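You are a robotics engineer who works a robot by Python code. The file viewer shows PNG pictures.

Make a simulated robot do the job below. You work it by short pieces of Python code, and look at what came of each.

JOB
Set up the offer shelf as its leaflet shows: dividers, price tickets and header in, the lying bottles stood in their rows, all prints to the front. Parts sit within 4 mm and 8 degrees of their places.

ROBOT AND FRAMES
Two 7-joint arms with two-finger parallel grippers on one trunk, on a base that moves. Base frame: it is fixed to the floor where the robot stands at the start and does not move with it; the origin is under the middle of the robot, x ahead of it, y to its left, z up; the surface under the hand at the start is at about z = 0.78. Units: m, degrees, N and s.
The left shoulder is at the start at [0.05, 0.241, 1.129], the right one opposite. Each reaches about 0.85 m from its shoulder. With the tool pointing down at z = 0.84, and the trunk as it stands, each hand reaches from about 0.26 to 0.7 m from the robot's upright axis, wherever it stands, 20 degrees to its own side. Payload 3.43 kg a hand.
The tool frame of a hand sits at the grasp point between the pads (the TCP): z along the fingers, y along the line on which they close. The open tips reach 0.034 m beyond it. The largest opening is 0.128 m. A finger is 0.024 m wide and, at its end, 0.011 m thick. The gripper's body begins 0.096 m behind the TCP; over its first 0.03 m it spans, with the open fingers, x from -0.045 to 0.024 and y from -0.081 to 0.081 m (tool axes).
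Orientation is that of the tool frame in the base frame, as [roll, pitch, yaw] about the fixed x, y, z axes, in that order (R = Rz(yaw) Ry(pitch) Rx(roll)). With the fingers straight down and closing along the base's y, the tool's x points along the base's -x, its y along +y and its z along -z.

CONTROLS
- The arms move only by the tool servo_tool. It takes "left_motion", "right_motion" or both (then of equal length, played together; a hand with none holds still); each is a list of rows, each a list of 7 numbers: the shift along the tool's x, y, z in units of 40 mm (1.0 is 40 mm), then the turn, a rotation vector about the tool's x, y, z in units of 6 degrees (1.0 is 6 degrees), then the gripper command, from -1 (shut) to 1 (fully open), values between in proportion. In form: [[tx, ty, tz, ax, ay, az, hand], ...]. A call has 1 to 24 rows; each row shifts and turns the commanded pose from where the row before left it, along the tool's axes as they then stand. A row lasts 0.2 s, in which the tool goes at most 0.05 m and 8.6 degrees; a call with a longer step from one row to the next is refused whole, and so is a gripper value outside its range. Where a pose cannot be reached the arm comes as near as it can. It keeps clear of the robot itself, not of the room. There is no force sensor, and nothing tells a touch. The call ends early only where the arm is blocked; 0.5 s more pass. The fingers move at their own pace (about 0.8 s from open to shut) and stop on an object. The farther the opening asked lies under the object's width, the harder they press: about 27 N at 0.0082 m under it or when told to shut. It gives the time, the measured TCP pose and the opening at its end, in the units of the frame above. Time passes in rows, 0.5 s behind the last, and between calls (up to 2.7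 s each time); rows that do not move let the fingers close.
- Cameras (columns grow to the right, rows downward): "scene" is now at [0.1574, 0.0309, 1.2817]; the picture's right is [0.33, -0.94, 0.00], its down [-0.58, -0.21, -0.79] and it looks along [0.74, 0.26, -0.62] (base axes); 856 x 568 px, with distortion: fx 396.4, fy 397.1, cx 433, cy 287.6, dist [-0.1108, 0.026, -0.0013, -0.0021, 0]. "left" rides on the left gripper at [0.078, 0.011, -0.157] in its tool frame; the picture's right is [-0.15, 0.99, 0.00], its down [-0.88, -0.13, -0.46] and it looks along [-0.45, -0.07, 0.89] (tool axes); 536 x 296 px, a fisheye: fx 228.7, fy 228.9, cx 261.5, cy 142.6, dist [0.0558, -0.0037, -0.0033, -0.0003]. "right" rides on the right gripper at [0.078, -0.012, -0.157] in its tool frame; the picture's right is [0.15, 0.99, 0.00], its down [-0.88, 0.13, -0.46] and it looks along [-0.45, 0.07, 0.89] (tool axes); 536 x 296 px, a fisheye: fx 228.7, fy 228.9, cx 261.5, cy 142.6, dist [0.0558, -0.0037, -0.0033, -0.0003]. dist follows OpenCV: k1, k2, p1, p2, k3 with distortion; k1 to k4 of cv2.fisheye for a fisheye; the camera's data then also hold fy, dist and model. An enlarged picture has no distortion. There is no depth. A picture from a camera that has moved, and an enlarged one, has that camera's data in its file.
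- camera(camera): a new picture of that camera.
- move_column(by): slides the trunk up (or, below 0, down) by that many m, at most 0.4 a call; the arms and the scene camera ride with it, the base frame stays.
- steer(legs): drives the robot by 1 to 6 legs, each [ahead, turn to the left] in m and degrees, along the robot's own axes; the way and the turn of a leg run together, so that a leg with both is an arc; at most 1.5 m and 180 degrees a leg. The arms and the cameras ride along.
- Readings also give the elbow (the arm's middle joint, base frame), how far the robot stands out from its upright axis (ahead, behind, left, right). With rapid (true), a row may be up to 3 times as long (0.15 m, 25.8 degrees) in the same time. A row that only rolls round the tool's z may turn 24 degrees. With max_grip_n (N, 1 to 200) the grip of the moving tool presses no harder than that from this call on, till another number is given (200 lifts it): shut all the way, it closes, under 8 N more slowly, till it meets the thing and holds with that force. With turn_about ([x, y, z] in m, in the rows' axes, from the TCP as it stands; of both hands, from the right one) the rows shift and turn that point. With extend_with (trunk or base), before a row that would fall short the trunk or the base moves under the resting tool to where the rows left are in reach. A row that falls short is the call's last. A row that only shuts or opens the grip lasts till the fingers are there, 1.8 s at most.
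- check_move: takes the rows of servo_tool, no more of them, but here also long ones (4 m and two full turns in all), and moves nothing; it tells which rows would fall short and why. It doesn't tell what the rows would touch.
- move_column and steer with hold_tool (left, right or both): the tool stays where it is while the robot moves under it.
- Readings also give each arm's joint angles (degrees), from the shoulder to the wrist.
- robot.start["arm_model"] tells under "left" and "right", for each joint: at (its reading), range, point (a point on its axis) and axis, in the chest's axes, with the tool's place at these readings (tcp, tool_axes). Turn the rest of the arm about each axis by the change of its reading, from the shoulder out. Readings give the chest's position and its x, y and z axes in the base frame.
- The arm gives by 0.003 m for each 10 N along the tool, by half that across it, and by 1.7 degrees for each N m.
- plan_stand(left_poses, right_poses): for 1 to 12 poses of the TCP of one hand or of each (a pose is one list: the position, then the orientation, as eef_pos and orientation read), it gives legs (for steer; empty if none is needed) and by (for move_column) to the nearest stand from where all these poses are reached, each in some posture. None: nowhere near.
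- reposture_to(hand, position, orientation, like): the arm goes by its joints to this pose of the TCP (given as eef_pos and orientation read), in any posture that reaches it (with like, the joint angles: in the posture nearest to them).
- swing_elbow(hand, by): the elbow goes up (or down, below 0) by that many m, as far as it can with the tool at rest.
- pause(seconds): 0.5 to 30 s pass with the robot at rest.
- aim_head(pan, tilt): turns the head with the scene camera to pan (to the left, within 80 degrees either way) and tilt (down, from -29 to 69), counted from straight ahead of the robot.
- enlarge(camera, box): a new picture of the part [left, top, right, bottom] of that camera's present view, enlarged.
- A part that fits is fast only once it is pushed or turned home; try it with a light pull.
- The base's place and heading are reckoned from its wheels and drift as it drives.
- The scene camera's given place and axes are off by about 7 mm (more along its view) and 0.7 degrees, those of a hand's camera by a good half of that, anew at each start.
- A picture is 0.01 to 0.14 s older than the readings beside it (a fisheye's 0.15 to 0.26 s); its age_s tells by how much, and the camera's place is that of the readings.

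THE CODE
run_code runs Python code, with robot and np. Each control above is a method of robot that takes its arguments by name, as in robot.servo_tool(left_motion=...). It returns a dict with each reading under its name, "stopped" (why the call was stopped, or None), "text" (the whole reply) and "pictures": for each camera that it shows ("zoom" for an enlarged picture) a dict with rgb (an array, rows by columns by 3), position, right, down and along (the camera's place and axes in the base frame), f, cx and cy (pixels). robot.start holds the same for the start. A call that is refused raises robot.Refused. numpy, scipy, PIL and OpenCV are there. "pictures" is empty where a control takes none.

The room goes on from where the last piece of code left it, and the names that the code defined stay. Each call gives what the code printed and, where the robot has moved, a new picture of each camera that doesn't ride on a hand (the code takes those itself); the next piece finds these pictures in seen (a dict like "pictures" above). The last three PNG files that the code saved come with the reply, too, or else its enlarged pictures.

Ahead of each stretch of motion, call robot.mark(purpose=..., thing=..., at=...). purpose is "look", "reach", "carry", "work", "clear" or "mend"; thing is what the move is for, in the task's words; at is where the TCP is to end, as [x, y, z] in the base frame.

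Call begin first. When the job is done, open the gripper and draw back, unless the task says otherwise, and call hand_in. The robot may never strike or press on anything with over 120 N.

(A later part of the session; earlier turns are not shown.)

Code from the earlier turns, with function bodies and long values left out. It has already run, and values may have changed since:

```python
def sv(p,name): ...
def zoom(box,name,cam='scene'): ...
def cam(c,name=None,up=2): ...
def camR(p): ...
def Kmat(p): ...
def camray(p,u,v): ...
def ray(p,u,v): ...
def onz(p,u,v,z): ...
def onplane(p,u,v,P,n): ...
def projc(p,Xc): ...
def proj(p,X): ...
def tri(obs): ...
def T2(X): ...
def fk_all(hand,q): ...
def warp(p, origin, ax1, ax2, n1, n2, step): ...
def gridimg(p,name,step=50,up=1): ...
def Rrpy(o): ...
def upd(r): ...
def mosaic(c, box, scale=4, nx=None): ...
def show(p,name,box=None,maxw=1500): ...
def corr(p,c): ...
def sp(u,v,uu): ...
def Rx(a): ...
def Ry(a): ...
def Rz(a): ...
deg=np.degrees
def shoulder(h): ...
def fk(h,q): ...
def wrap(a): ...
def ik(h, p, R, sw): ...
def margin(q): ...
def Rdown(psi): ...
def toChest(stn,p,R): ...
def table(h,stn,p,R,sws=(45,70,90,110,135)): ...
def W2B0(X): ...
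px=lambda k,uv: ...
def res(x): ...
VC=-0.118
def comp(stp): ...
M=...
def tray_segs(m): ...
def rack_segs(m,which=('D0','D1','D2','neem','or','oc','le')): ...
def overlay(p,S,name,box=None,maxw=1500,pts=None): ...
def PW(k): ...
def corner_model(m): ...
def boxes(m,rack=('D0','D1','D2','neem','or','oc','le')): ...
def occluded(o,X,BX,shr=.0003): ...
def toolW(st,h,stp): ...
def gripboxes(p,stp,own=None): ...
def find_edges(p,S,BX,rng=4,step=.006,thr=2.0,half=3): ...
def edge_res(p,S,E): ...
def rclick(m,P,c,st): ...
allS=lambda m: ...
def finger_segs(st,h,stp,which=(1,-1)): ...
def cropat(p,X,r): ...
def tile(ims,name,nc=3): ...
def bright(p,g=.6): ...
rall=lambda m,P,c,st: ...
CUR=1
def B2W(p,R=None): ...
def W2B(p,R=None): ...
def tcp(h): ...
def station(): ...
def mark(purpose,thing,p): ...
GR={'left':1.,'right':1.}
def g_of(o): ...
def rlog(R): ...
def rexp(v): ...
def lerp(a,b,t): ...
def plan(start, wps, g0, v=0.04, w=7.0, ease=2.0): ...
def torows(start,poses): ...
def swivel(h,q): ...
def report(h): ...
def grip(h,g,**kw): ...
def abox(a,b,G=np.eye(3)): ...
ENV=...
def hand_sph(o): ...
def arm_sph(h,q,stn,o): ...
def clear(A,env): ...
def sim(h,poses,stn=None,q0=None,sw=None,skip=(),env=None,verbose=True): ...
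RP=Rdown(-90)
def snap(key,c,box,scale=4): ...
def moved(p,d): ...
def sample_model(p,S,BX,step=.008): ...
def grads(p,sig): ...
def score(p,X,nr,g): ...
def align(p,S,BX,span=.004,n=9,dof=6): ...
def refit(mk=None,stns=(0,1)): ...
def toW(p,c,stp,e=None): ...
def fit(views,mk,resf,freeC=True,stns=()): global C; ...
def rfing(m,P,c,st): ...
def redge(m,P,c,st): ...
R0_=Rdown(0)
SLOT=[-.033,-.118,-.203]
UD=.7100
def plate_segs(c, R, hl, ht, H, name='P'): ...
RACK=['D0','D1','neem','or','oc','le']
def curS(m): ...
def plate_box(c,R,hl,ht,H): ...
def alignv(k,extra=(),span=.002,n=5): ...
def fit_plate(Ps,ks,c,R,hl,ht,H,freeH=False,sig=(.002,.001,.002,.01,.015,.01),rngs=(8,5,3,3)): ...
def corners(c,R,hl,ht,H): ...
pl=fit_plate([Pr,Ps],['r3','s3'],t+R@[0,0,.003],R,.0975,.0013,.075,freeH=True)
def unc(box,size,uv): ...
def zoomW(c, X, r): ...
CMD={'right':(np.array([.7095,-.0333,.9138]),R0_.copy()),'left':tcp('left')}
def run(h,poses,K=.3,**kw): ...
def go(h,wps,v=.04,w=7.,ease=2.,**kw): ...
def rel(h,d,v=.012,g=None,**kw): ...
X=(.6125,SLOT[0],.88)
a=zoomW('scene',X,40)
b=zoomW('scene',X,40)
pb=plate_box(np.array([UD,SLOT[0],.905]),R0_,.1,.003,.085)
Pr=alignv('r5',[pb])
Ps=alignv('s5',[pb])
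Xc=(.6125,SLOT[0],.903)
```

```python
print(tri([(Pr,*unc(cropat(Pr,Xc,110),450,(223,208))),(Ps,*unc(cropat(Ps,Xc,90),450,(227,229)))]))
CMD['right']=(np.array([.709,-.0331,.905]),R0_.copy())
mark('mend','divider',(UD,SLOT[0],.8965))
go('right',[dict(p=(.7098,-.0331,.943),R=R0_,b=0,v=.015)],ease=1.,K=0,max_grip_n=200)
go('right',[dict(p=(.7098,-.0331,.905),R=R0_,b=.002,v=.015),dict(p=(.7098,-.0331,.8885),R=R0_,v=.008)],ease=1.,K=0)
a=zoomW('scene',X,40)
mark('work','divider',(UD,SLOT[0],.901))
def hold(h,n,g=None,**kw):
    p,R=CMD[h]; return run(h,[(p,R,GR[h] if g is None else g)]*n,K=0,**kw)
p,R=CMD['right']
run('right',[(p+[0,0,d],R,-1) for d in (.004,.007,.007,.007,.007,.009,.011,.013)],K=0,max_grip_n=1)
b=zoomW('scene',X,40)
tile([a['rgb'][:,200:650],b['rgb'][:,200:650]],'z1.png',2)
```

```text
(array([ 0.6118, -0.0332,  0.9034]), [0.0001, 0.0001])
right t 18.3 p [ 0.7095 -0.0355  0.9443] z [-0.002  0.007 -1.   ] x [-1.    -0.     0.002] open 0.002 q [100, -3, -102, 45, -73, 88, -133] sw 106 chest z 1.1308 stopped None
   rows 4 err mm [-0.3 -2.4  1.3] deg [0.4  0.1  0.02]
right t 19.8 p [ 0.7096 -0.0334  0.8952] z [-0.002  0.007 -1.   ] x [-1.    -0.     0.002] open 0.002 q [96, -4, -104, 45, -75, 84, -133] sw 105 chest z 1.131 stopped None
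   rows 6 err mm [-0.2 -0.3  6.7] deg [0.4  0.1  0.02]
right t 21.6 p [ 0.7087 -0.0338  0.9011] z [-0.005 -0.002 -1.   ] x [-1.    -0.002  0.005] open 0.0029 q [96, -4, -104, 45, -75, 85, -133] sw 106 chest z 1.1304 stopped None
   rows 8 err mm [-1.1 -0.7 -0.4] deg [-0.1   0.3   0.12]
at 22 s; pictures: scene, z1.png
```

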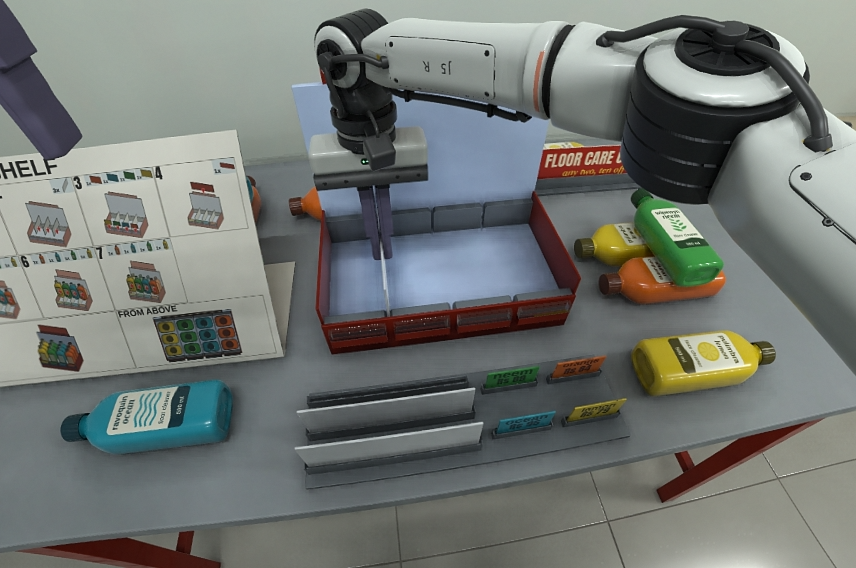

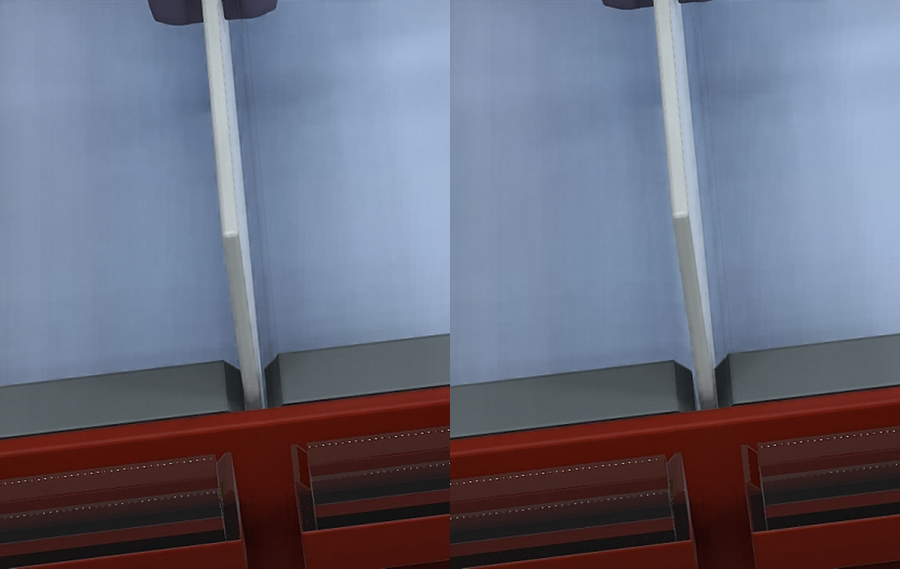

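```python
def torows(start,poses):
    rows=[]; p,R=start
    for q,Q,g in poses:
        rows.append([round(float(x),6)+0. for x in (*(R.T@(q-p)/.04),*(deg(rlog(R.T@Q))/6),g)]); p,R=q,Q
    return rows
def chain(h,*parts,start=None,g=None):
    # parts: a list of waypoints (one eased stretch) or a number (grip only)
    cur=CMD[h] if start is None else start; g=GR[h] if g is None else g; out=[]
    for x in parts:
        if isinstance(x,(int,float)): g=float(x); out.append((cur[0],cur[1],g))
        else:
            kw=x[-1] if 'p' not in x[-1] else {}; w=x[:-1] if kw else x
            out+=plan(cur,w,g,**kw); cur=out[-1][:2]; g=out[-1][2]
    return out
GO=g_of(.024)
mark('carry','divider',(UD,SLOT[0],.895))
run('right',chain('right',[dict(p=(.7098,-.0331,.8935),R=R0_,v=.008),dict(ease=1.)],GO),K=0)
mark('reach','divider',(.4876,-.0229,.863))
ps=chain('right',[dict(p=(.7098,-.0331,.955),R=R0_,b=.015),dict(p=(.4876,-.0229,.935),R=RP,b=.02),dict(p=(.4876,-.0229,.863),R=RP,v=.025)])
ENV['div0']=abox((.612,-.0345,.82),(.808,-.0315,.895))
sim('right',ps[3:-4]); print(len(ps))
run('right',ps,max_grip_n=200)
a=zoomW('right',(.4876,-.0229,.85),60); overlay(bright(PW(a),.8),curS(M),'z1.png',None,536);
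```

```text
right t 22.7 p [ 0.7092 -0.0346  0.8925] z [-0.003 -0.002 -1.   ] x [-1.    -0.002  0.003] open 0.0238 q [96, -4, -104, 45, -76, 84, -133] sw 106 chest z 1.1304 stopped None
   rows 3 err mm [-0.6 -1.5 -1. ] deg [-0.1   0.2   0.12]
 sim 12 rows; qmin [103, 1, -101, 57, -76, 81, -114] qmax [106, 11, -99, 105, -73, 88, -2] {'div0': (0.019, 5)}
19
right t 27.0 p [ 0.4884 -0.025   0.8641] z [ 0.  0. -1.] x [-0.002  1.     0.   ] open 0.0238 q [113, 5, -117, 107, -73, 61, 2] sw 123 chest z 1.1288 stopped None
   rows 19 err mm [ 0.8 -2.1  1.1] deg [ 0.   -0.    0.12]
at 27 s; pictures: scene, z1.png
```

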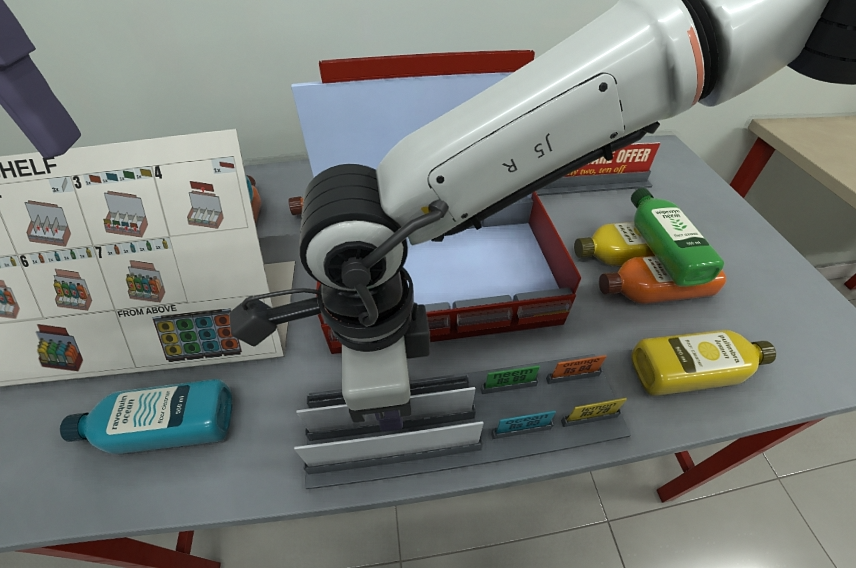

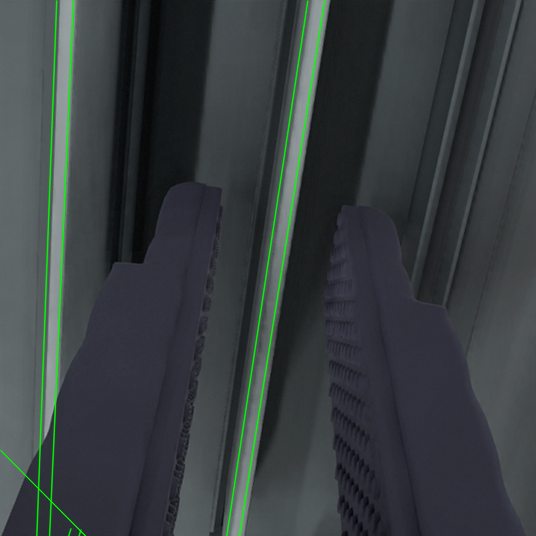

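```python
def carry_div(name,u0,k):
    mark('carry','divider',(UD,SLOT[k],.895)); p0=CMD['right'][0]
    ps=chain('right',-1,[dict(p=p0+[0,0,.04],R=RP,v=.025,b=.005),dict(p=p0+[0,0,.102],R=RP,b=.02),dict(p=(.69,SLOT[k],.965),R=R0_,b=.012),dict(p=(UD-.002,SLOT[k],.952),R=R0_,v=.02)])
    run('right',ps); RACK.remove(name)
    global Pr,Ps,Xc,Xb
    snap('ra','right',[190,0,340,225],5); uv=proj(PW(dict(robot.camera(camera='scene')['pictures']['scene'],cam='scene',stn=CUR)),[(.61,SLOT[k],.83),(.8,SLOT[k],.95)])
    snap('sa','scene',[uv[:,0].min()-50,180,uv[:,0].max()+50,345],6)
    t,R=tcp('right'); pb=plate_box(t+R@[0,0,.003],R,.1,.003,.078)
    Pr=alignv('ra',[pb]); Ps=alignv('sa',[pb]); t,R=Pr['tool']; print('tool',t,'cmd',CMD['right'][0])
    Xc=t+R@[.0975,0,.003]; Xb=Xc+R@[0,0,.075]; S=plate_segs(t+R@[0,0,.003],R,.0975,.0014,.075)
    tile([overlay(bright(Pr,.8),{},None,cropat(Pr,Xc,110),450),overlay(bright(Ps,.8),{},None,cropat(Ps,Xc,90),450),overlay(bright(Ps,.8),S,None,cropat(Ps,t+[0,0,-.06],330),450)],'z1.png',3)
EXTRA=[plate_box(np.array([UD,SLOT[0],.895]),R0_,.0985,.002,.075)]
carry_div('D1',.4876,1)
```

```text
right t 31.7 p [ 0.7081 -0.1178  0.9517] z [ 0.005  0.004 -1.   ] x [-1.    -0.004 -0.005] open 0.0019 q [103, 12, -104, 60, -74, 87, -134] sw 106 chest z 1.1291 stopped None
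   rows 20 err mm [ 0.1  0.2 -0.3] deg [ 0.2  -0.3   0.22]
  tool shift [-1.9  1.2  2.1]  ra shift mm [-1.8  1.2  2.1] deg [ 0.02  0.05 -0.03] n 73 med 0.14
  tool shift [-0.3  0.3  0. ]  sa shift mm [-0.3  0.3  0. ] deg [ 0.03 -0.02  0.01] n 94 med 0.09
tool [ 0.7062 -0.1166  0.9538] cmd [ 0.708  -0.1179  0.9519]
at 32 s; pictures: scene, z1.png
```

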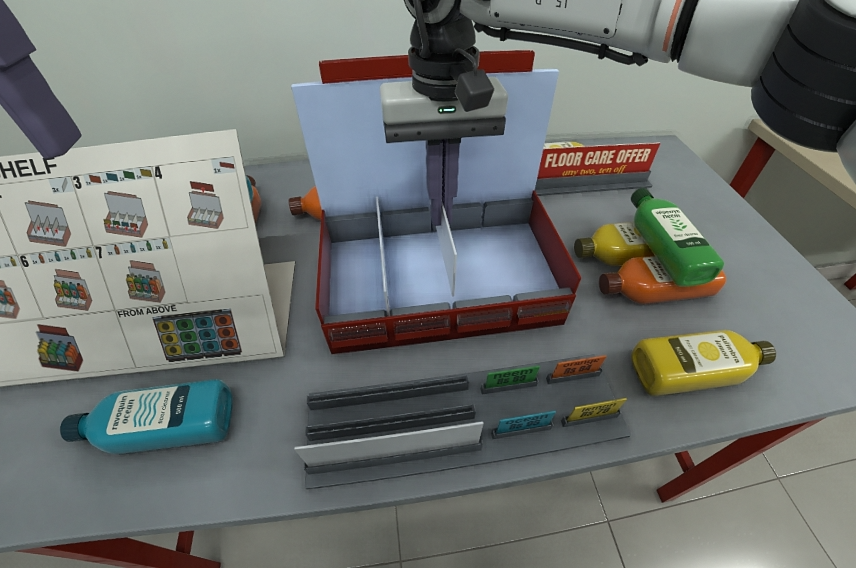

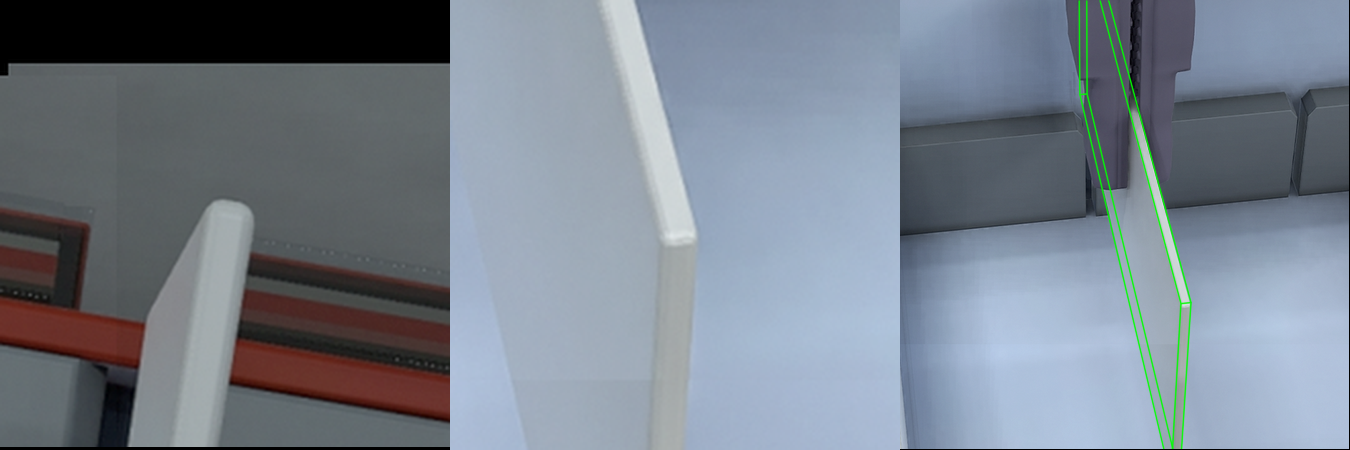

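```python
def front_corner(h_uv,s_uv,hb_uv):
    Xt,e=tri([(Pr,*unc(cropat(Pr,Xc,110),450,h_uv)),(Ps,*unc(cropat(Ps,Xc,90),450,s_uv))])
    Xbb=onz(Pr,*unc(cropat(Pr,Xc,110),450,hb_uv),Xt[2]-.0745); print('top',Xt,e,'bottom',Xbb); return Xt,Xbb
Xt,Xbb=front_corner((232,201),(229,243),(163,318))
```

```text
top [ 0.6074 -0.1168  0.9498] [0.0, 0.0] bottom [ 0.6082 -0.1166  0.8753]
at 32 s; pictures: none, as the robot has not moved
```

```python
def insert_div(k,Xt,Xbb):
    p0=CMD['right'][0]; d=np.array([.6122-(Xt[0]+Xbb[0])/2,SLOT[k]-Xbb[1],0]); dz=.8944-Xt[2]
    mark('work','divider',p0+d+[0,0,dz])
    go('right',[dict(p=p0+d+[0,0,-.003],R=R0_,b=.002,v=.006),dict(p=p0+d+[0,0,dz+.01],R=R0_,v=.014,b=.002),dict(p=p0+d+[0,0,dz-.004],R=R0_,v=.008)],ease=1.,K=0)
    a=zoomW('scene',(.68,SLOT[k],.87),70); S=plate_segs(np.array([UD,SLOT[k],.8944]),R0_,.0975,.0014,.075)
    overlay(PW(a),S,'z1.png',(150,0,700,569),550)
insert_div(1,Xt,Xbb)
```

```text
right t 33.4 p [ 0.7122 -0.1194  0.8972] z [-0.     0.003 -1.   ] x [-1.    -0.004 -0.   ] open 0.0019 q [98, 11, -105, 59, -76, 83, -134] sw 106 chest z 1.1301 stopped None
   rows 7 err mm [-0.2 -0.1  4.7] deg [0.2  0.   0.22]
at 33 s; pictures: scene, z1.png
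```

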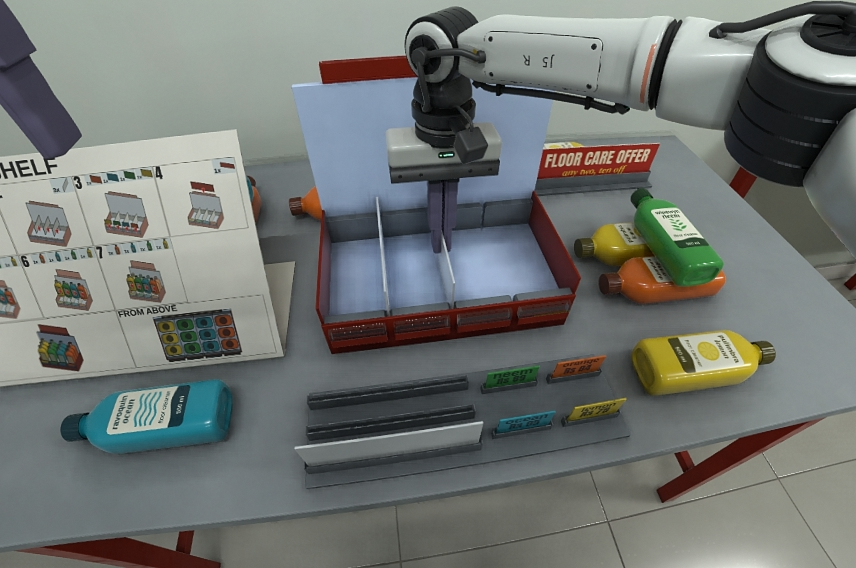

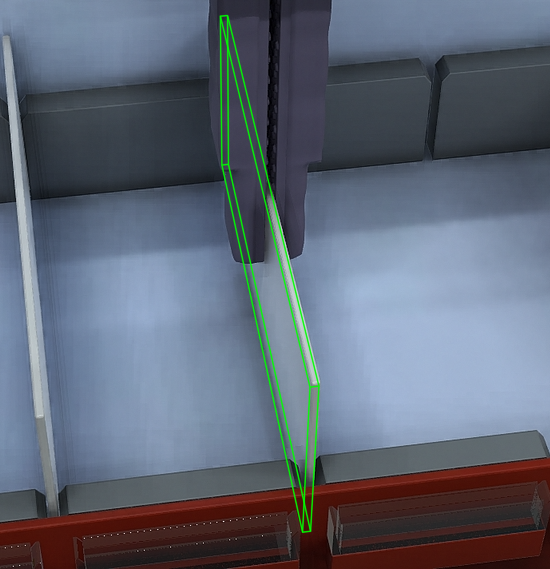

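```python
EXTRA.append(plate_box(np.array([UD,SLOT[1],.895]),R0_,.0985,.002,.075)); ENV['div1']=abox((.612,-.1195,.82),(.808,-.1165,.895))
p0=CMD['right'][0]
mark('reach','divider',(.4476,-.0229,.863))
ps=chain('right',GO,[dict(p=(p0[0],p0[1],.957),R=R0_,b=.015),dict(p=(.4476,-.0229,.94),R=RP,b=.02),dict(p=(.4476,-.0229,.863),R=RP,v=.025)])
sim('right',ps[4:-4]); run('right',ps)
carry_div('D0',.4476,2)
```

```text
sim 12 rows; qmin [105, 11, -103, 69, -76, 81, -116] qmax [107, 17, -97, 113, -73, 87, 7] {'div0': (0.032, 4), 'div1': (0.024, 2)}
right t 38.3 p [ 0.4483 -0.0241  0.8641] z [-0.005 -0.002 -1.   ] x [-0.006  1.    -0.002] open 0.0239 q [115, 4, -116, 114, -74, 59, 9] sw 124 chest z 1.1298 stopped None
   rows 20 err mm [ 0.7 -1.2  1.1] deg [-0.1   0.3   0.32]
right t 43.2 p [ 0.7087 -0.2031  0.9494] z [-0.005 -0.003 -1.   ] x [-1.    -0.     0.005] open 0.002 q [104, 24, -104, 67, -75, 88, -138] sw 103 chest z 1.1296 stopped None
   rows 20 err mm [ 0.7 -0.1 -2.6] deg [-0.2   0.3   0.02]
  tool shift [-1.   0.8  1.1]  ra shift mm [-1.   0.8  1.1] deg [ 0.04  0.   -0.07] n 83 med 0.3
  tool shift [-0.5  0.4  0.2]  sa shift mm [-0.5  0.4  0.2] deg [ 0.01 -0.01 -0.  ] n 134 med 0.15
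tool [ 0.7077 -0.2023  0.9505] cmd [ 0.7082 -0.203   0.9512]
at 43 s; pictures: scene, z1.png
```

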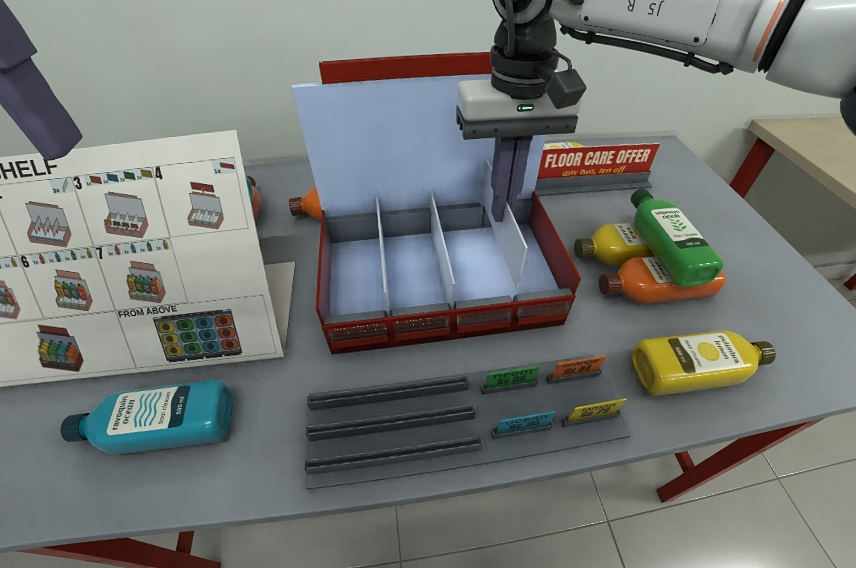

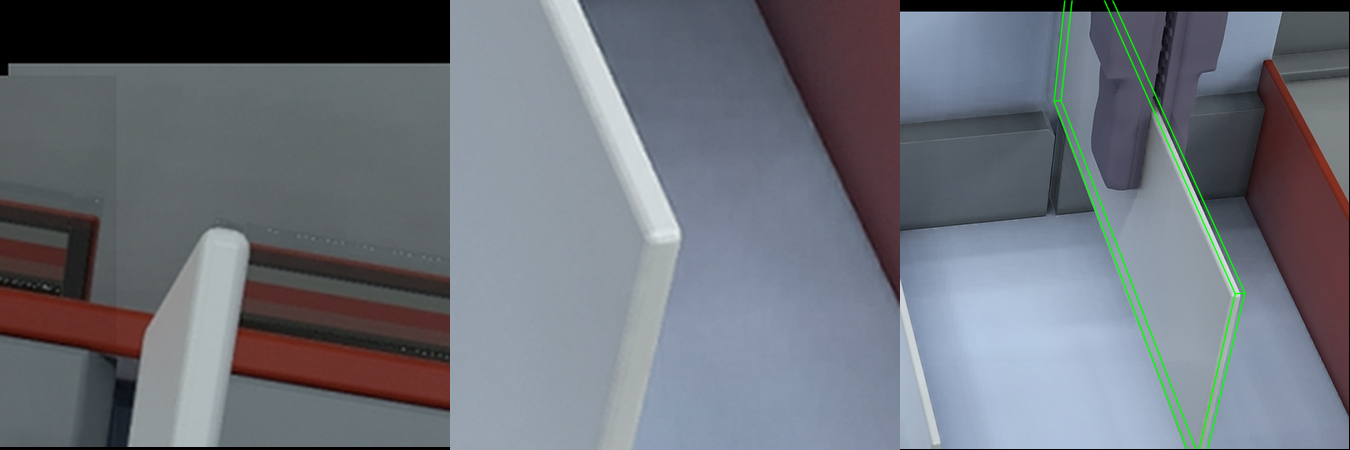

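```python
Xt,Xbb=front_corner((226,228),(212,242),(162,330))
assert abs(Xt[0]-.610)<.003 and abs(Xbb[1]-SLOT[2])<.003
insert_div(2,Xt,Xbb)
```

```text
top [ 0.6103 -0.2018  0.9463] [0.0004, 0.0004] bottom [ 0.6098 -0.2023  0.8718]
right t 44.8 p [ 0.7104 -0.2033  0.8981] z [ 0.003  0.005 -1.   ] x [-1.    -0.002 -0.003] open 0.0022 q [99, 24, -105, 68, -78, 82, -138] sw 104 chest z 1.1298 stopped None
   rows 7 err mm [0.1 0.4 2.8] deg [ 0.3  -0.2   0.12]
at 45 s; pictures: scene, z1.png
```

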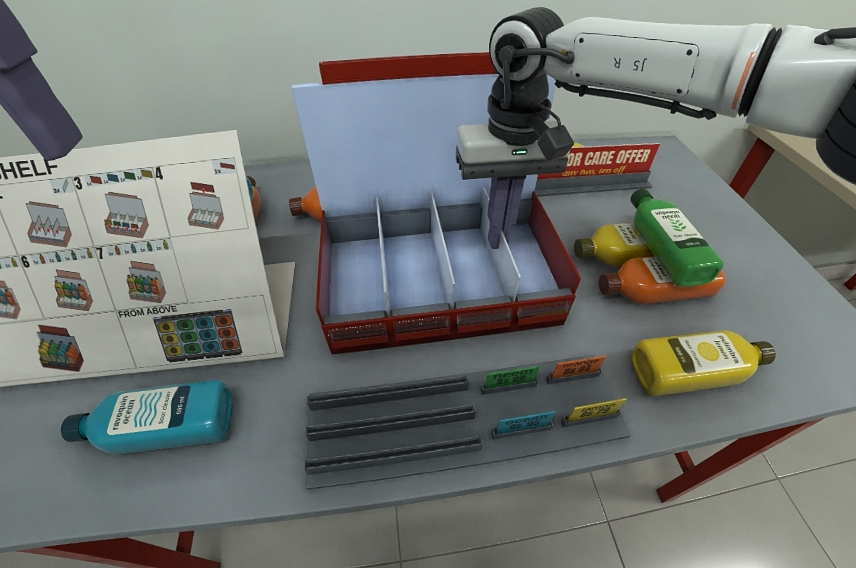

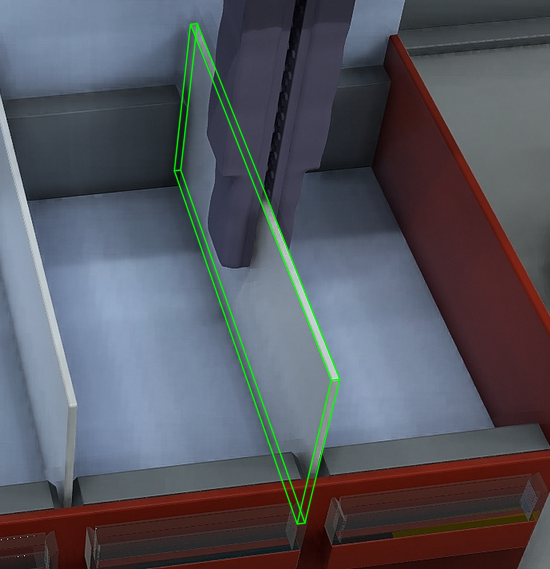

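```python
EXTRA.append(plate_box(np.array([UD,SLOT[2],.895]),R0_,.0985,.002,.075)); ENV['div2']=abox((.612,-.2045,.82),(.808,-.2015,.895)); ENV['rackD']=abox((.44,-.125,.78),(.535,.08,.808))
PK=[VC+(1.5-k)*.085 for k in range(4)]
Xp=(.601,SLOT[0]-.004,.822); trio=[(PW('s1'),110),(PW('r3'),130),(PW('r2'),90),(PW('l1'),50),(PW('r0'),60),(PW('s0'),90)]
bxs=[cropat(p,Xp,r) for p,r in trio]
tile([overlay(bright(p,.6),{},None,b,480) for (p,r),b in zip(trio,bxs)],'z1.png',3)
```

```text
at 45 s; pictures: z1.png
```

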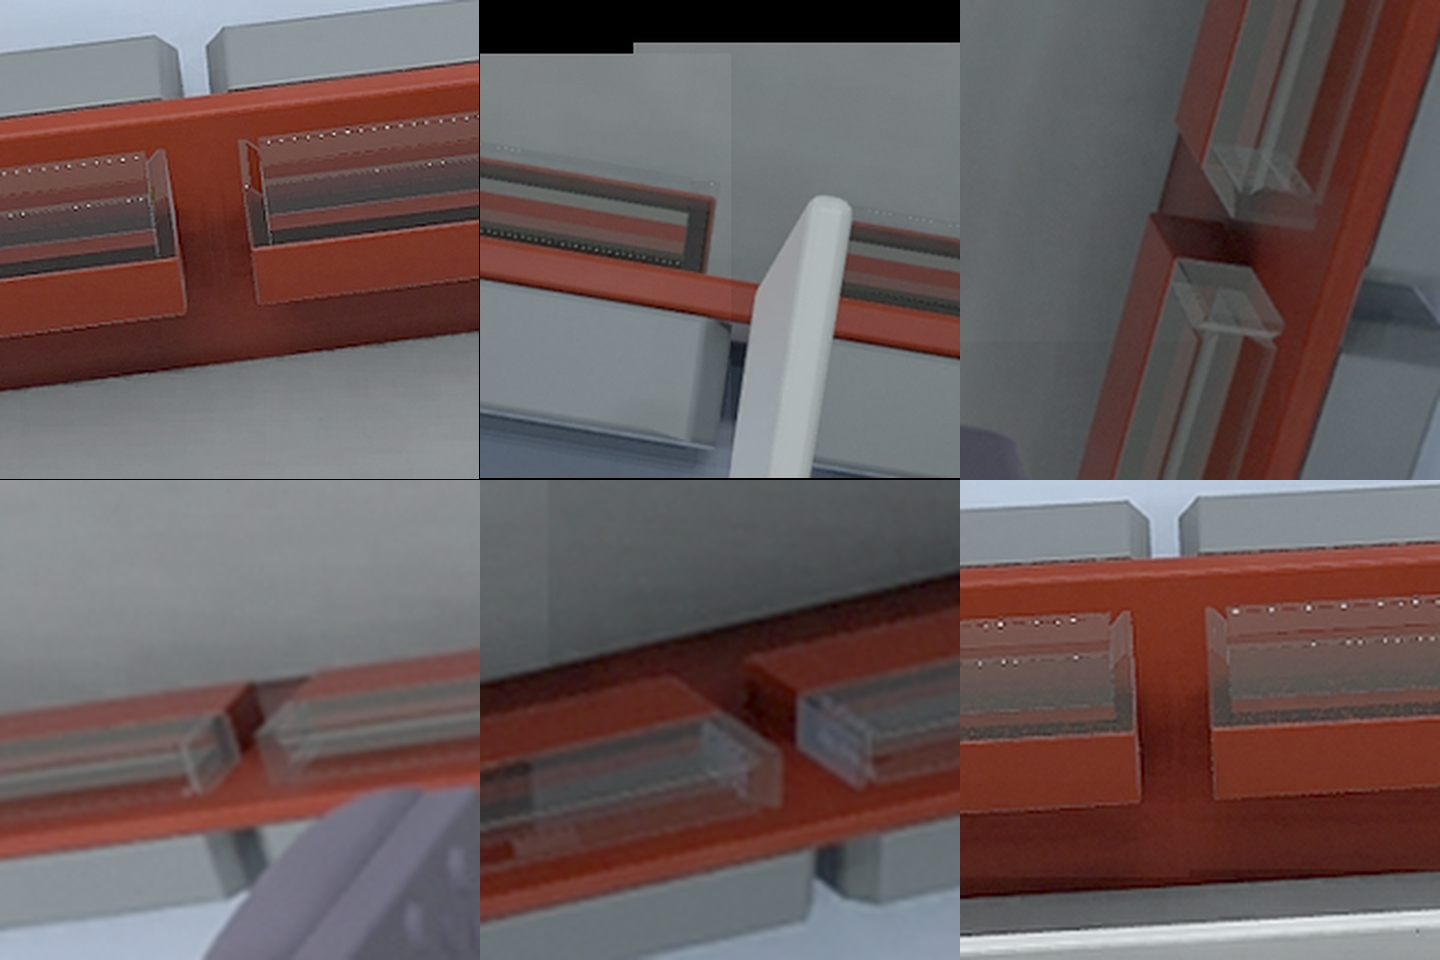

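```python
def T(obs): return tri([(trio[i][0],*unc(bxs[i],480,uv)) for i,uv in obs.items()])
print('foot top',T({0:(253,248),1:(236,196),2:(216,258),5:(251,249)}))
print('foot bot',T({0:(260,303),2:(192,213),5:(255,319)}))
print('mouth front',T({0:(245,186),1:(239,183),5:(248,178)}))
print('mouth back',T({0:(239,140),2:(324,332),5:(246,127)}))
print('foot top other',T({0:(181,257),2:(244,168),5:(179,257)}))
z=T({0:(253,248),1:(236,196),2:(216,258),5:(251,249)})[0][2]
for uv in ((207,212),(205,226),(203,256),(200,268)): print(onz(trio[1][0],*unc(bxs[1],480,uv),z))
for uv in ((272,245),(271,233),(270,216),(269,203)): print(onz(trio[0][0],*unc(bxs[0],480,uv),z))
r=robot.enlarge(camera='scene',box=[540,345,640,440])
```

```text
foot top (array([ 0.5974, -0.0385,  0.8247]), [0.0003, 0.0002, 0.0002, 0.0003])
foot bot (array([ 0.5979, -0.0386,  0.8092]), [0.0001, 0.0002, 0.0002])
mouth front (array([ 0.5977, -0.0385,  0.8396]), [0.0007, 0.0002, 0.0006])
mouth back (array([ 0.6062, -0.0387,  0.841 ]), [0.0002, 0.0005, 0.0003])
foot top other (array([ 0.5985, -0.0278,  0.8229]), [0.0004, 0.0001, 0.0003])
[ 0.5992 -0.0415  0.8247]
[ 0.6006 -0.0415  0.8247]
[ 0.6036 -0.0413  0.8247]
[ 0.6048 -0.0414  0.8247]
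[ 0.5978 -0.0415  0.8247]
[ 0.6    -0.0416  0.8247]
[ 0.6032 -0.0417  0.8247]
[ 0.6056 -0.0418  0.8247]
at 45 s; pictures: 212_zoom.png
```

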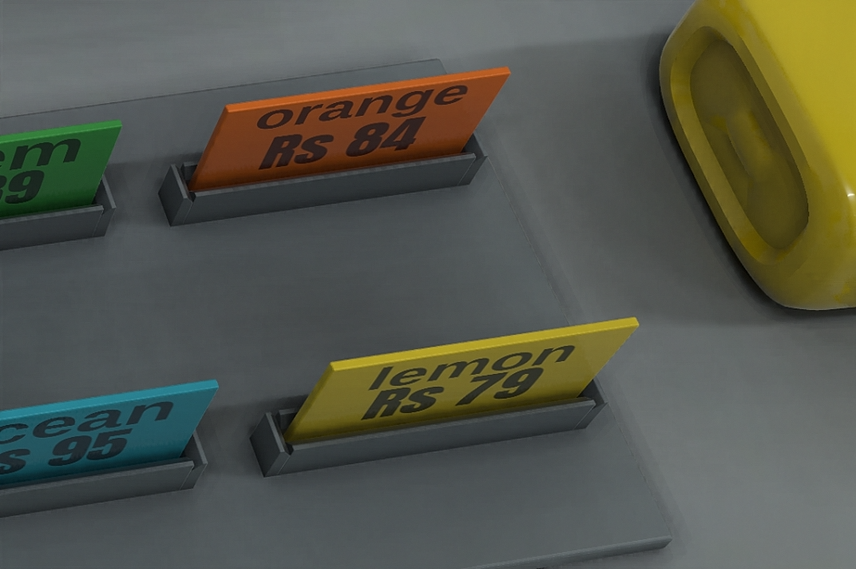

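```python
UP=.6022; ZT=.849
def fetch_ticket(name,label,zc=.957):
    p0,Rn=CMD['right']; pk=np.array([M[name+'u'],M[name+'v'],ZT])
    mark('reach',label+' price ticket',pk)
    ps=chain('right',GO,[dict(p=(p0[0],p0[1],zc),R=Rn,b=.015),dict(p=(pk[0],pk[1],.91),R=RP,b=.02),dict(p=pk,R=RP,v=.025)])
    sim('right',ps[4:-4]); run('right',ps)
def hover_ticket(name,label,k):
    global Pr,Ps,pl
    p0=CMD['right'][0]; mark('carry',label+' price ticket',(UP,PK[k],.888))
    ps=chain('right',-1,[dict(p=p0+[0,0,.025],R=RP,v=.02,b=.004),dict(p=p0+[0,0,.068],R=RP,b=.015),dict(p=(UP-.03,PK[k],.918),R=RP,b=.015),dict(p=(UP,PK[k],.912),R=RP,v=.02)])
    run('right',ps); RACK.remove(name); meas_ticket(k)
def scene_box(Xs,m=20):
    uv=proj(PW(dict(robot.camera(camera='scene')['pictures']['scene'],cam='scene',stn=CUR)),Xs)
    return [max(0,uv[:,0].min()-m),max(0,uv[:,1].min()-m),min(856,uv[:,0].max()+m),min(568,uv[:,1].max()+m)]
def meas_ticket(k,H=.046):
    global Pr,Ps,pl
    snap('ra','right',[200,30,340,200],5); snap('sa','scene',scene_box([(.607,PK[k]+.08,.78),(.607,PK[k]-.08,.78),(.63,PK[k]+.08,.91),(.63,PK[k]-.08,.91)],10),6)
    t,R=tcp('right'); pb=plate_box(t+R@[0,0,.016],R,.035,.002,.05)
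    Pr=alignv('ra',[pb]); Ps=alignv('sa',[pb]); t,R=Pr['tool']; print('tool',t,'cmd',CMD['right'][0])
    pl=fit_plate([Pr,Ps],['ra','sa'],t+R@[0,0,.018],R,.033,.001,H,freeH=True,sig=(.002,.001,.002,.01,.02,.01)); print(corners(*pl))
    S={**plate_segs(*pl),'s':((UP,PK[k]+.034,.84),(UP,PK[k]-.034,.84))}
    tile([overlay(bright(Pr,.7),S,None,cropat(Pr,pl[0]+[0,.02,-.03],170),550),overlay(bright(Ps,.8),S,None,cropat(Ps,pl[0]+[0,0,-.035],250),550)],'z1.png',2)
fetch_ticket('or','orange'); hover_ticket('or','orange',3)
```

```text
sim 12 rows; qmin [105, 28, -113, 75, -80, 80, -124] qmax [112, 53, -104, 119, -75, 87, -34] {'sideR': (0.035, 6), 'div2': (0.011, 4)}
right t 49.6 p [ 0.5176 -0.2684  0.849 ] z [ 0.     0.003 -1.   ] x [0.001 1.    0.003] open 0.024 q [108, 53, -120, 121, -89, 71, -25] sw 107 chest z 1.1315 stopped None
   rows 20 err mm [-0.  -0.3  0. ] deg [ 0.2  -0.   -0.08]
right t 52.2 p [ 0.5997 -0.247   0.9123] z [-0.002  0.002 -1.   ] x [-0.     1.     0.002] open 0.0009 q [110, 43, -113, 102, -77, 78, -35] sw 107 chest z 1.1317 stopped None
   rows 9 err mm [-2.5 -1.5  0.3] deg [0.1  0.1  0.02]
  tool shift [-1.   0.8  0.6]  ra shift mm [-1.   0.7  0.7] deg [0.04 0.02 0.02] n 38 med 0.24
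  tool shift [ 0.2 -0.3 -1.1]  sa shift mm [ 0.2 -0.3 -1.1] deg [-0.02 -0.06  0.02] n 34 med 0.14
tool [ 0.5987 -0.2462  0.9129] cmd [ 0.6015 -0.246   0.9121]
 plate shift mm [ 0.   0.1 -0.2] deg [ 0.04 -0.04 -0.58] H 0.0452 [(36, 0.42), (44, 0.21)]
[[ 0.5984 -0.2131  0.8951]
 [ 0.5991 -0.2791  0.895 ]
 [ 0.5983 -0.213   0.8499]
 [ 0.599  -0.279   0.8498]]
at 52 s; pictures: scene, z1.png
```

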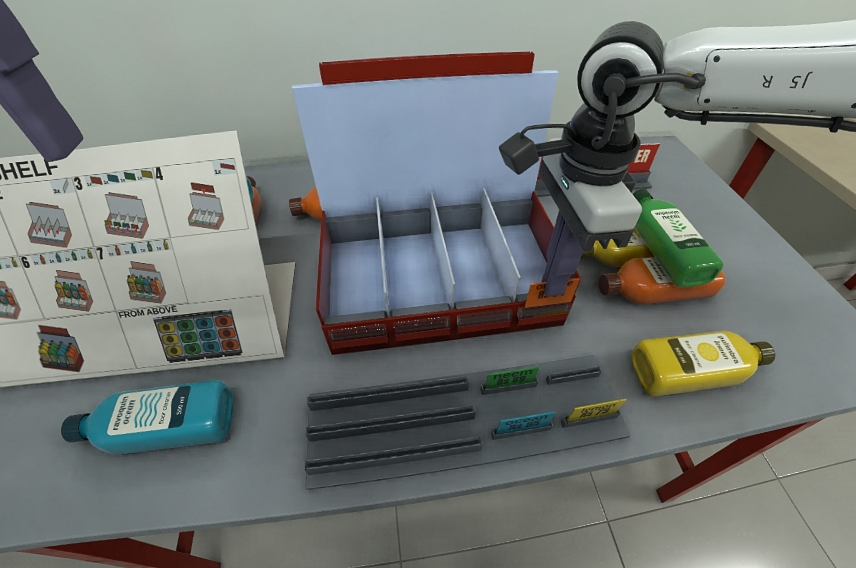

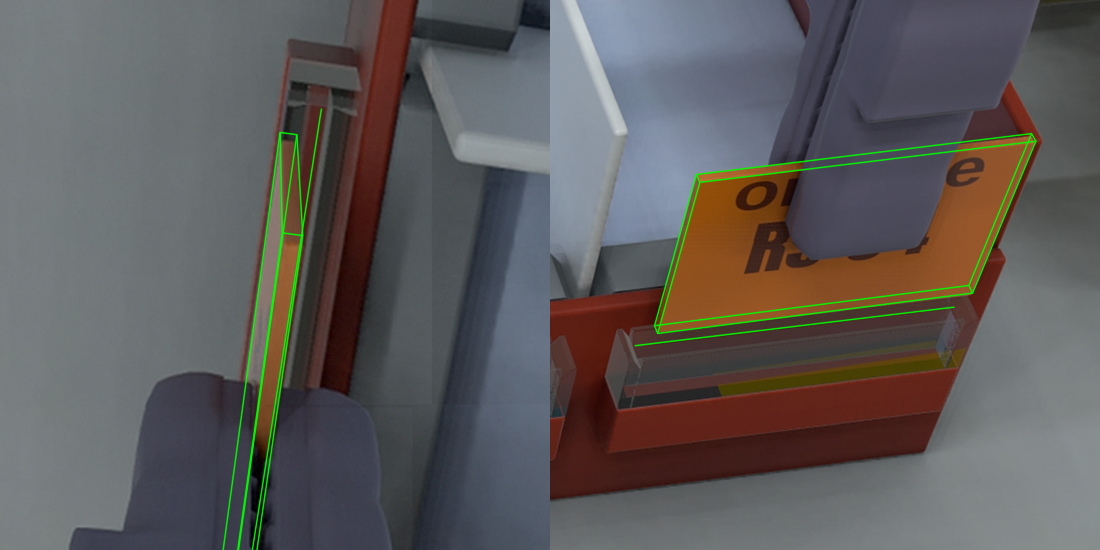

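```python
def insert_ticket(k,label):
    c=corners(*pl); b=(c[2]+c[3])/2; p0=CMD['right'][0]; d=np.array([UP-b[0],PK[k]-b[1],0]); dz=.824-b[2]
    print('corr',d,dz); assert np.linalg.norm(d)<.006
    mark('work',label+' price ticket',p0+d+[0,0,dz])
    go('right',[dict(p=p0+d+[0,0,-.003],R=RP,b=.001,v=.005),dict(p=p0+d+[0,0,dz-.003],R=RP,v=.009)],ease=1.,K=0)
    a=zoomW('scene',(UP,PK[k],.85),35); b=zoomW('right',(UP,PK[k]+.025,.85),22); S=plate_segs(np.array([UP,PK[k],.869]),RP,.033,.001,.045)
    tile([overlay(PW(a),S,None,(120,0,740,569),560),overlay(bright(PW(b),.7),{},None,None,510)],'z1.png',2)
insert_ticket(3,'orange')
```

```text
corr [0.0036 0.0005 0.    ] -0.025834245362352126
right t 53.5 p [ 0.603  -0.2461  0.8898] z [-0.002  0.002 -1.   ] x [-0.     1.     0.002] open 0.0009 q [107, 42, -114, 101, -80, 76, -35] sw 107 chest z 1.1314 stopped None
   rows 5 err mm [-2.1 -0.7  6.5] deg [0.1  0.1  0.02]
at 54 s; pictures: scene, z1.png
```

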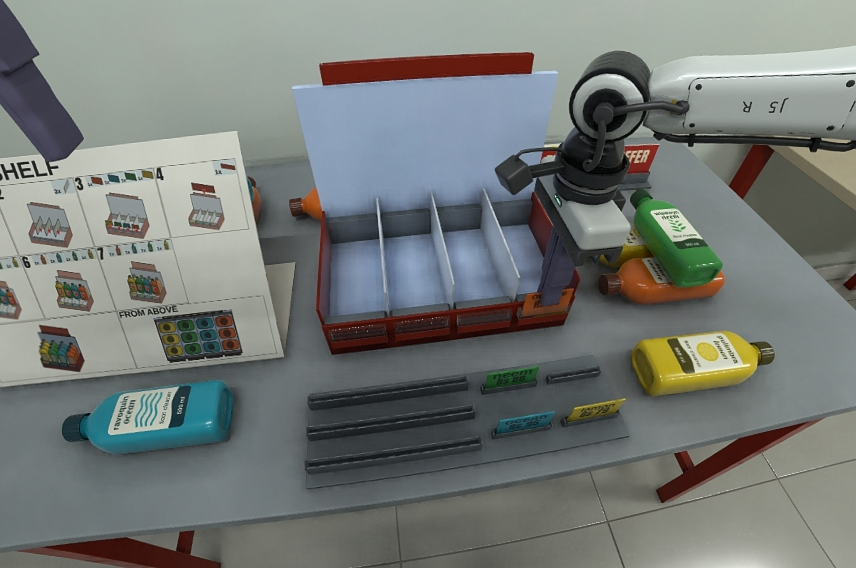

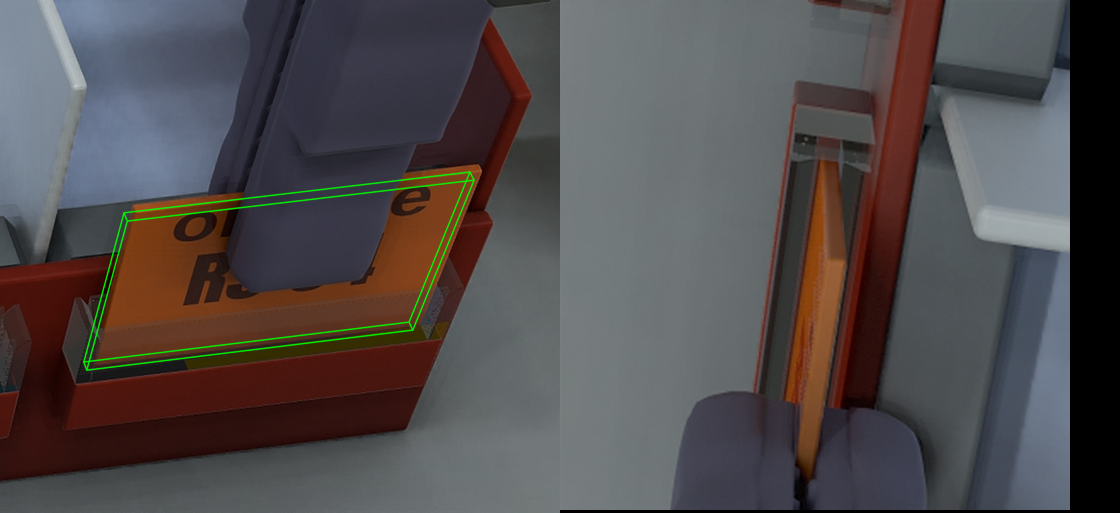

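```python
meas_ticket(3,.045)
```

```text
tool shift [-0.1  0.9  0.1]  ra shift mm [-0.   0.8  0.1] deg [ 0.02 -0.   -0.01] n 31 med 0.24
  tool shift [ 0.2 -0.1 -0.9]  sa shift mm [ 0.2 -0.1 -0.9] deg [-0.02 -0.05  0.01] n 30 med 0.19
tool [ 0.6029 -0.2453  0.8899] cmd [ 0.605  -0.2454  0.8833]
 plate shift mm [-0.9 -0.4  0.4] deg [ 0.21 -0.3   0.71] H 0.045 [(24, 0.66), (29, 0.15)]
[[ 0.6029 -0.2131  0.8713]
 [ 0.6021 -0.2791  0.8715]
 [ 0.6027 -0.2132  0.8263]
 [ 0.6018 -0.2792  0.8265]]
at 54 s; pictures: z1.png
```

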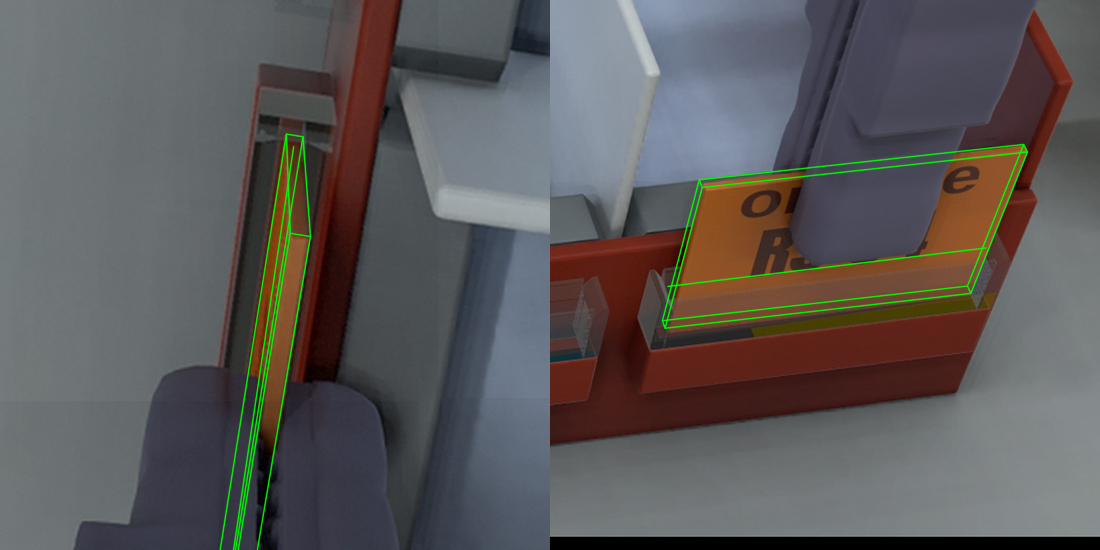

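```python
a=zoomW('scene',(UP,-.203,.828),24); b=zoomW('right',(UP,PK[3]+.033,.83),12)
tile([bright(a,.6)['rgb'],bright(b,.6)['rgb']],'z1.png',2)
```

```text
at 54 s; pictures: z1.png
```

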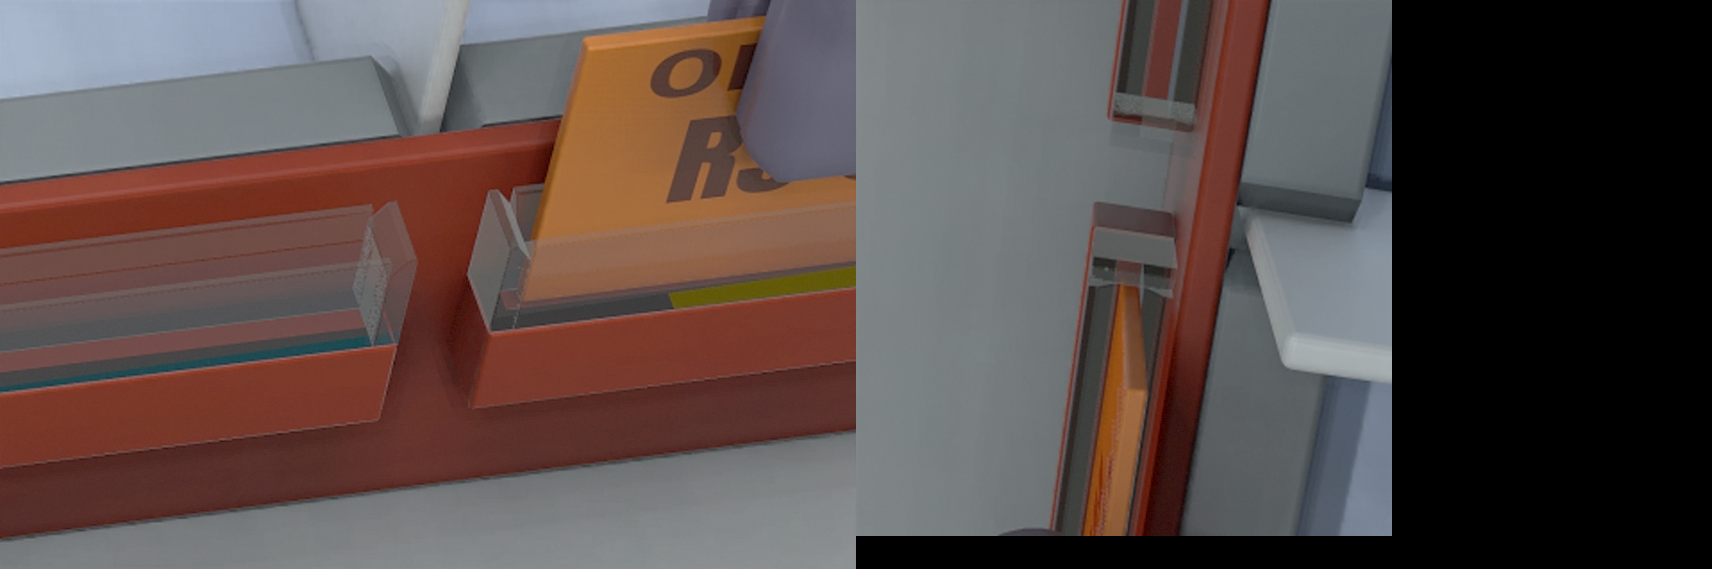

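```python
CMD['right']=(np.array([.6033,-.2453,.8835]),RP.copy())
def insert_ticket(k,label):
    c=corners(*pl); b=(c[2]+c[3])/2; CMD['right']=(Pr['tool'][0].copy(),CMD['right'][1]); p0=CMD['right'][0]; d=np.array([UP-b[0],PK[k]-b[1],0]); dz=.826-b[2]
    print('corr',d,dz); assert np.linalg.norm(d)<.006
    mark('work',label+' price ticket',p0+d+[0,0,dz])
    go('right',[dict(p=p0+d+[0,0,-.003],R=RP,b=.001,v=.005),dict(p=p0+d+[0,0,dz-.003],R=RP,v=.009)],ease=1.,K=0)
    a=zoomW('scene',(UP,PK[k],.85),35); S=plate_segs(np.array([UP,PK[k],.871]),RP,.033,.001,.045)
    overlay(PW(a),S,'z2.png',(120,0,740,569),480)
EXTRA.append(plate_box(np.array([UP,PK[3],.872]),RP,.034,.002,.046))
fetch_ticket('oc','ocean',.925); hover_ticket('oc','ocean',2)
```

```text
sim 3 rows; qmin [113, 42, -113, 115, -80, 76, -23] qmax [113, 43, -111, 128, -78, 77, -8] {}
right t 56.6 p [ 0.4586 -0.1756  0.8482] z [ 0.    -0.003 -1.   ] x [-0.002  1.    -0.003] open 0.0239 q [108, 37, -118, 130, -90, 68, -1] sw 111 chest z 1.1305 stopped None
   rows 11 err mm [ 1.   2.5 -0.8] deg [-0.2  -0.    0.12]
right t 59.3 p [ 0.6046 -0.1611  0.9126] z [-0.002 -0.003 -1.   ] x [-0.004  1.    -0.003] open 0.0008 q [108, 29, -110, 97, -75, 78, -27] sw 109 chest z 1.1285 stopped None
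   rows 10 err mm [ 2.4 -0.6  0.6] deg [-0.2   0.1   0.22]
  tool shift [-2.  -0.1  0.7]  ra shift mm [-1.9 -0.1  0.7] deg [-0.01  0.04 -0.01] n 23 med 0.44
  tool shift [ 0.2 -0.  -1. ]  sa shift mm [ 0.2 -0.  -1. ] deg [-0.   -0.04  0.01] n 31 med 0.2
tool [ 0.6026 -0.1611  0.9133] cmd [ 0.6029 -0.1607  0.9122]
 plate shift mm [-2.   0.1  0.8] deg [ 0.18  0.62 -0.25] H 0.0426 [(31, 0.32), (35, 0.4)]
[[ 0.6024 -0.1302  0.8947]
 [ 0.6029 -0.1962  0.8942]
 [ 0.6022 -0.1299  0.8521]
 [ 0.6027 -0.1959  0.8516]]
at 59 s; pictures: scene, z1.png
```

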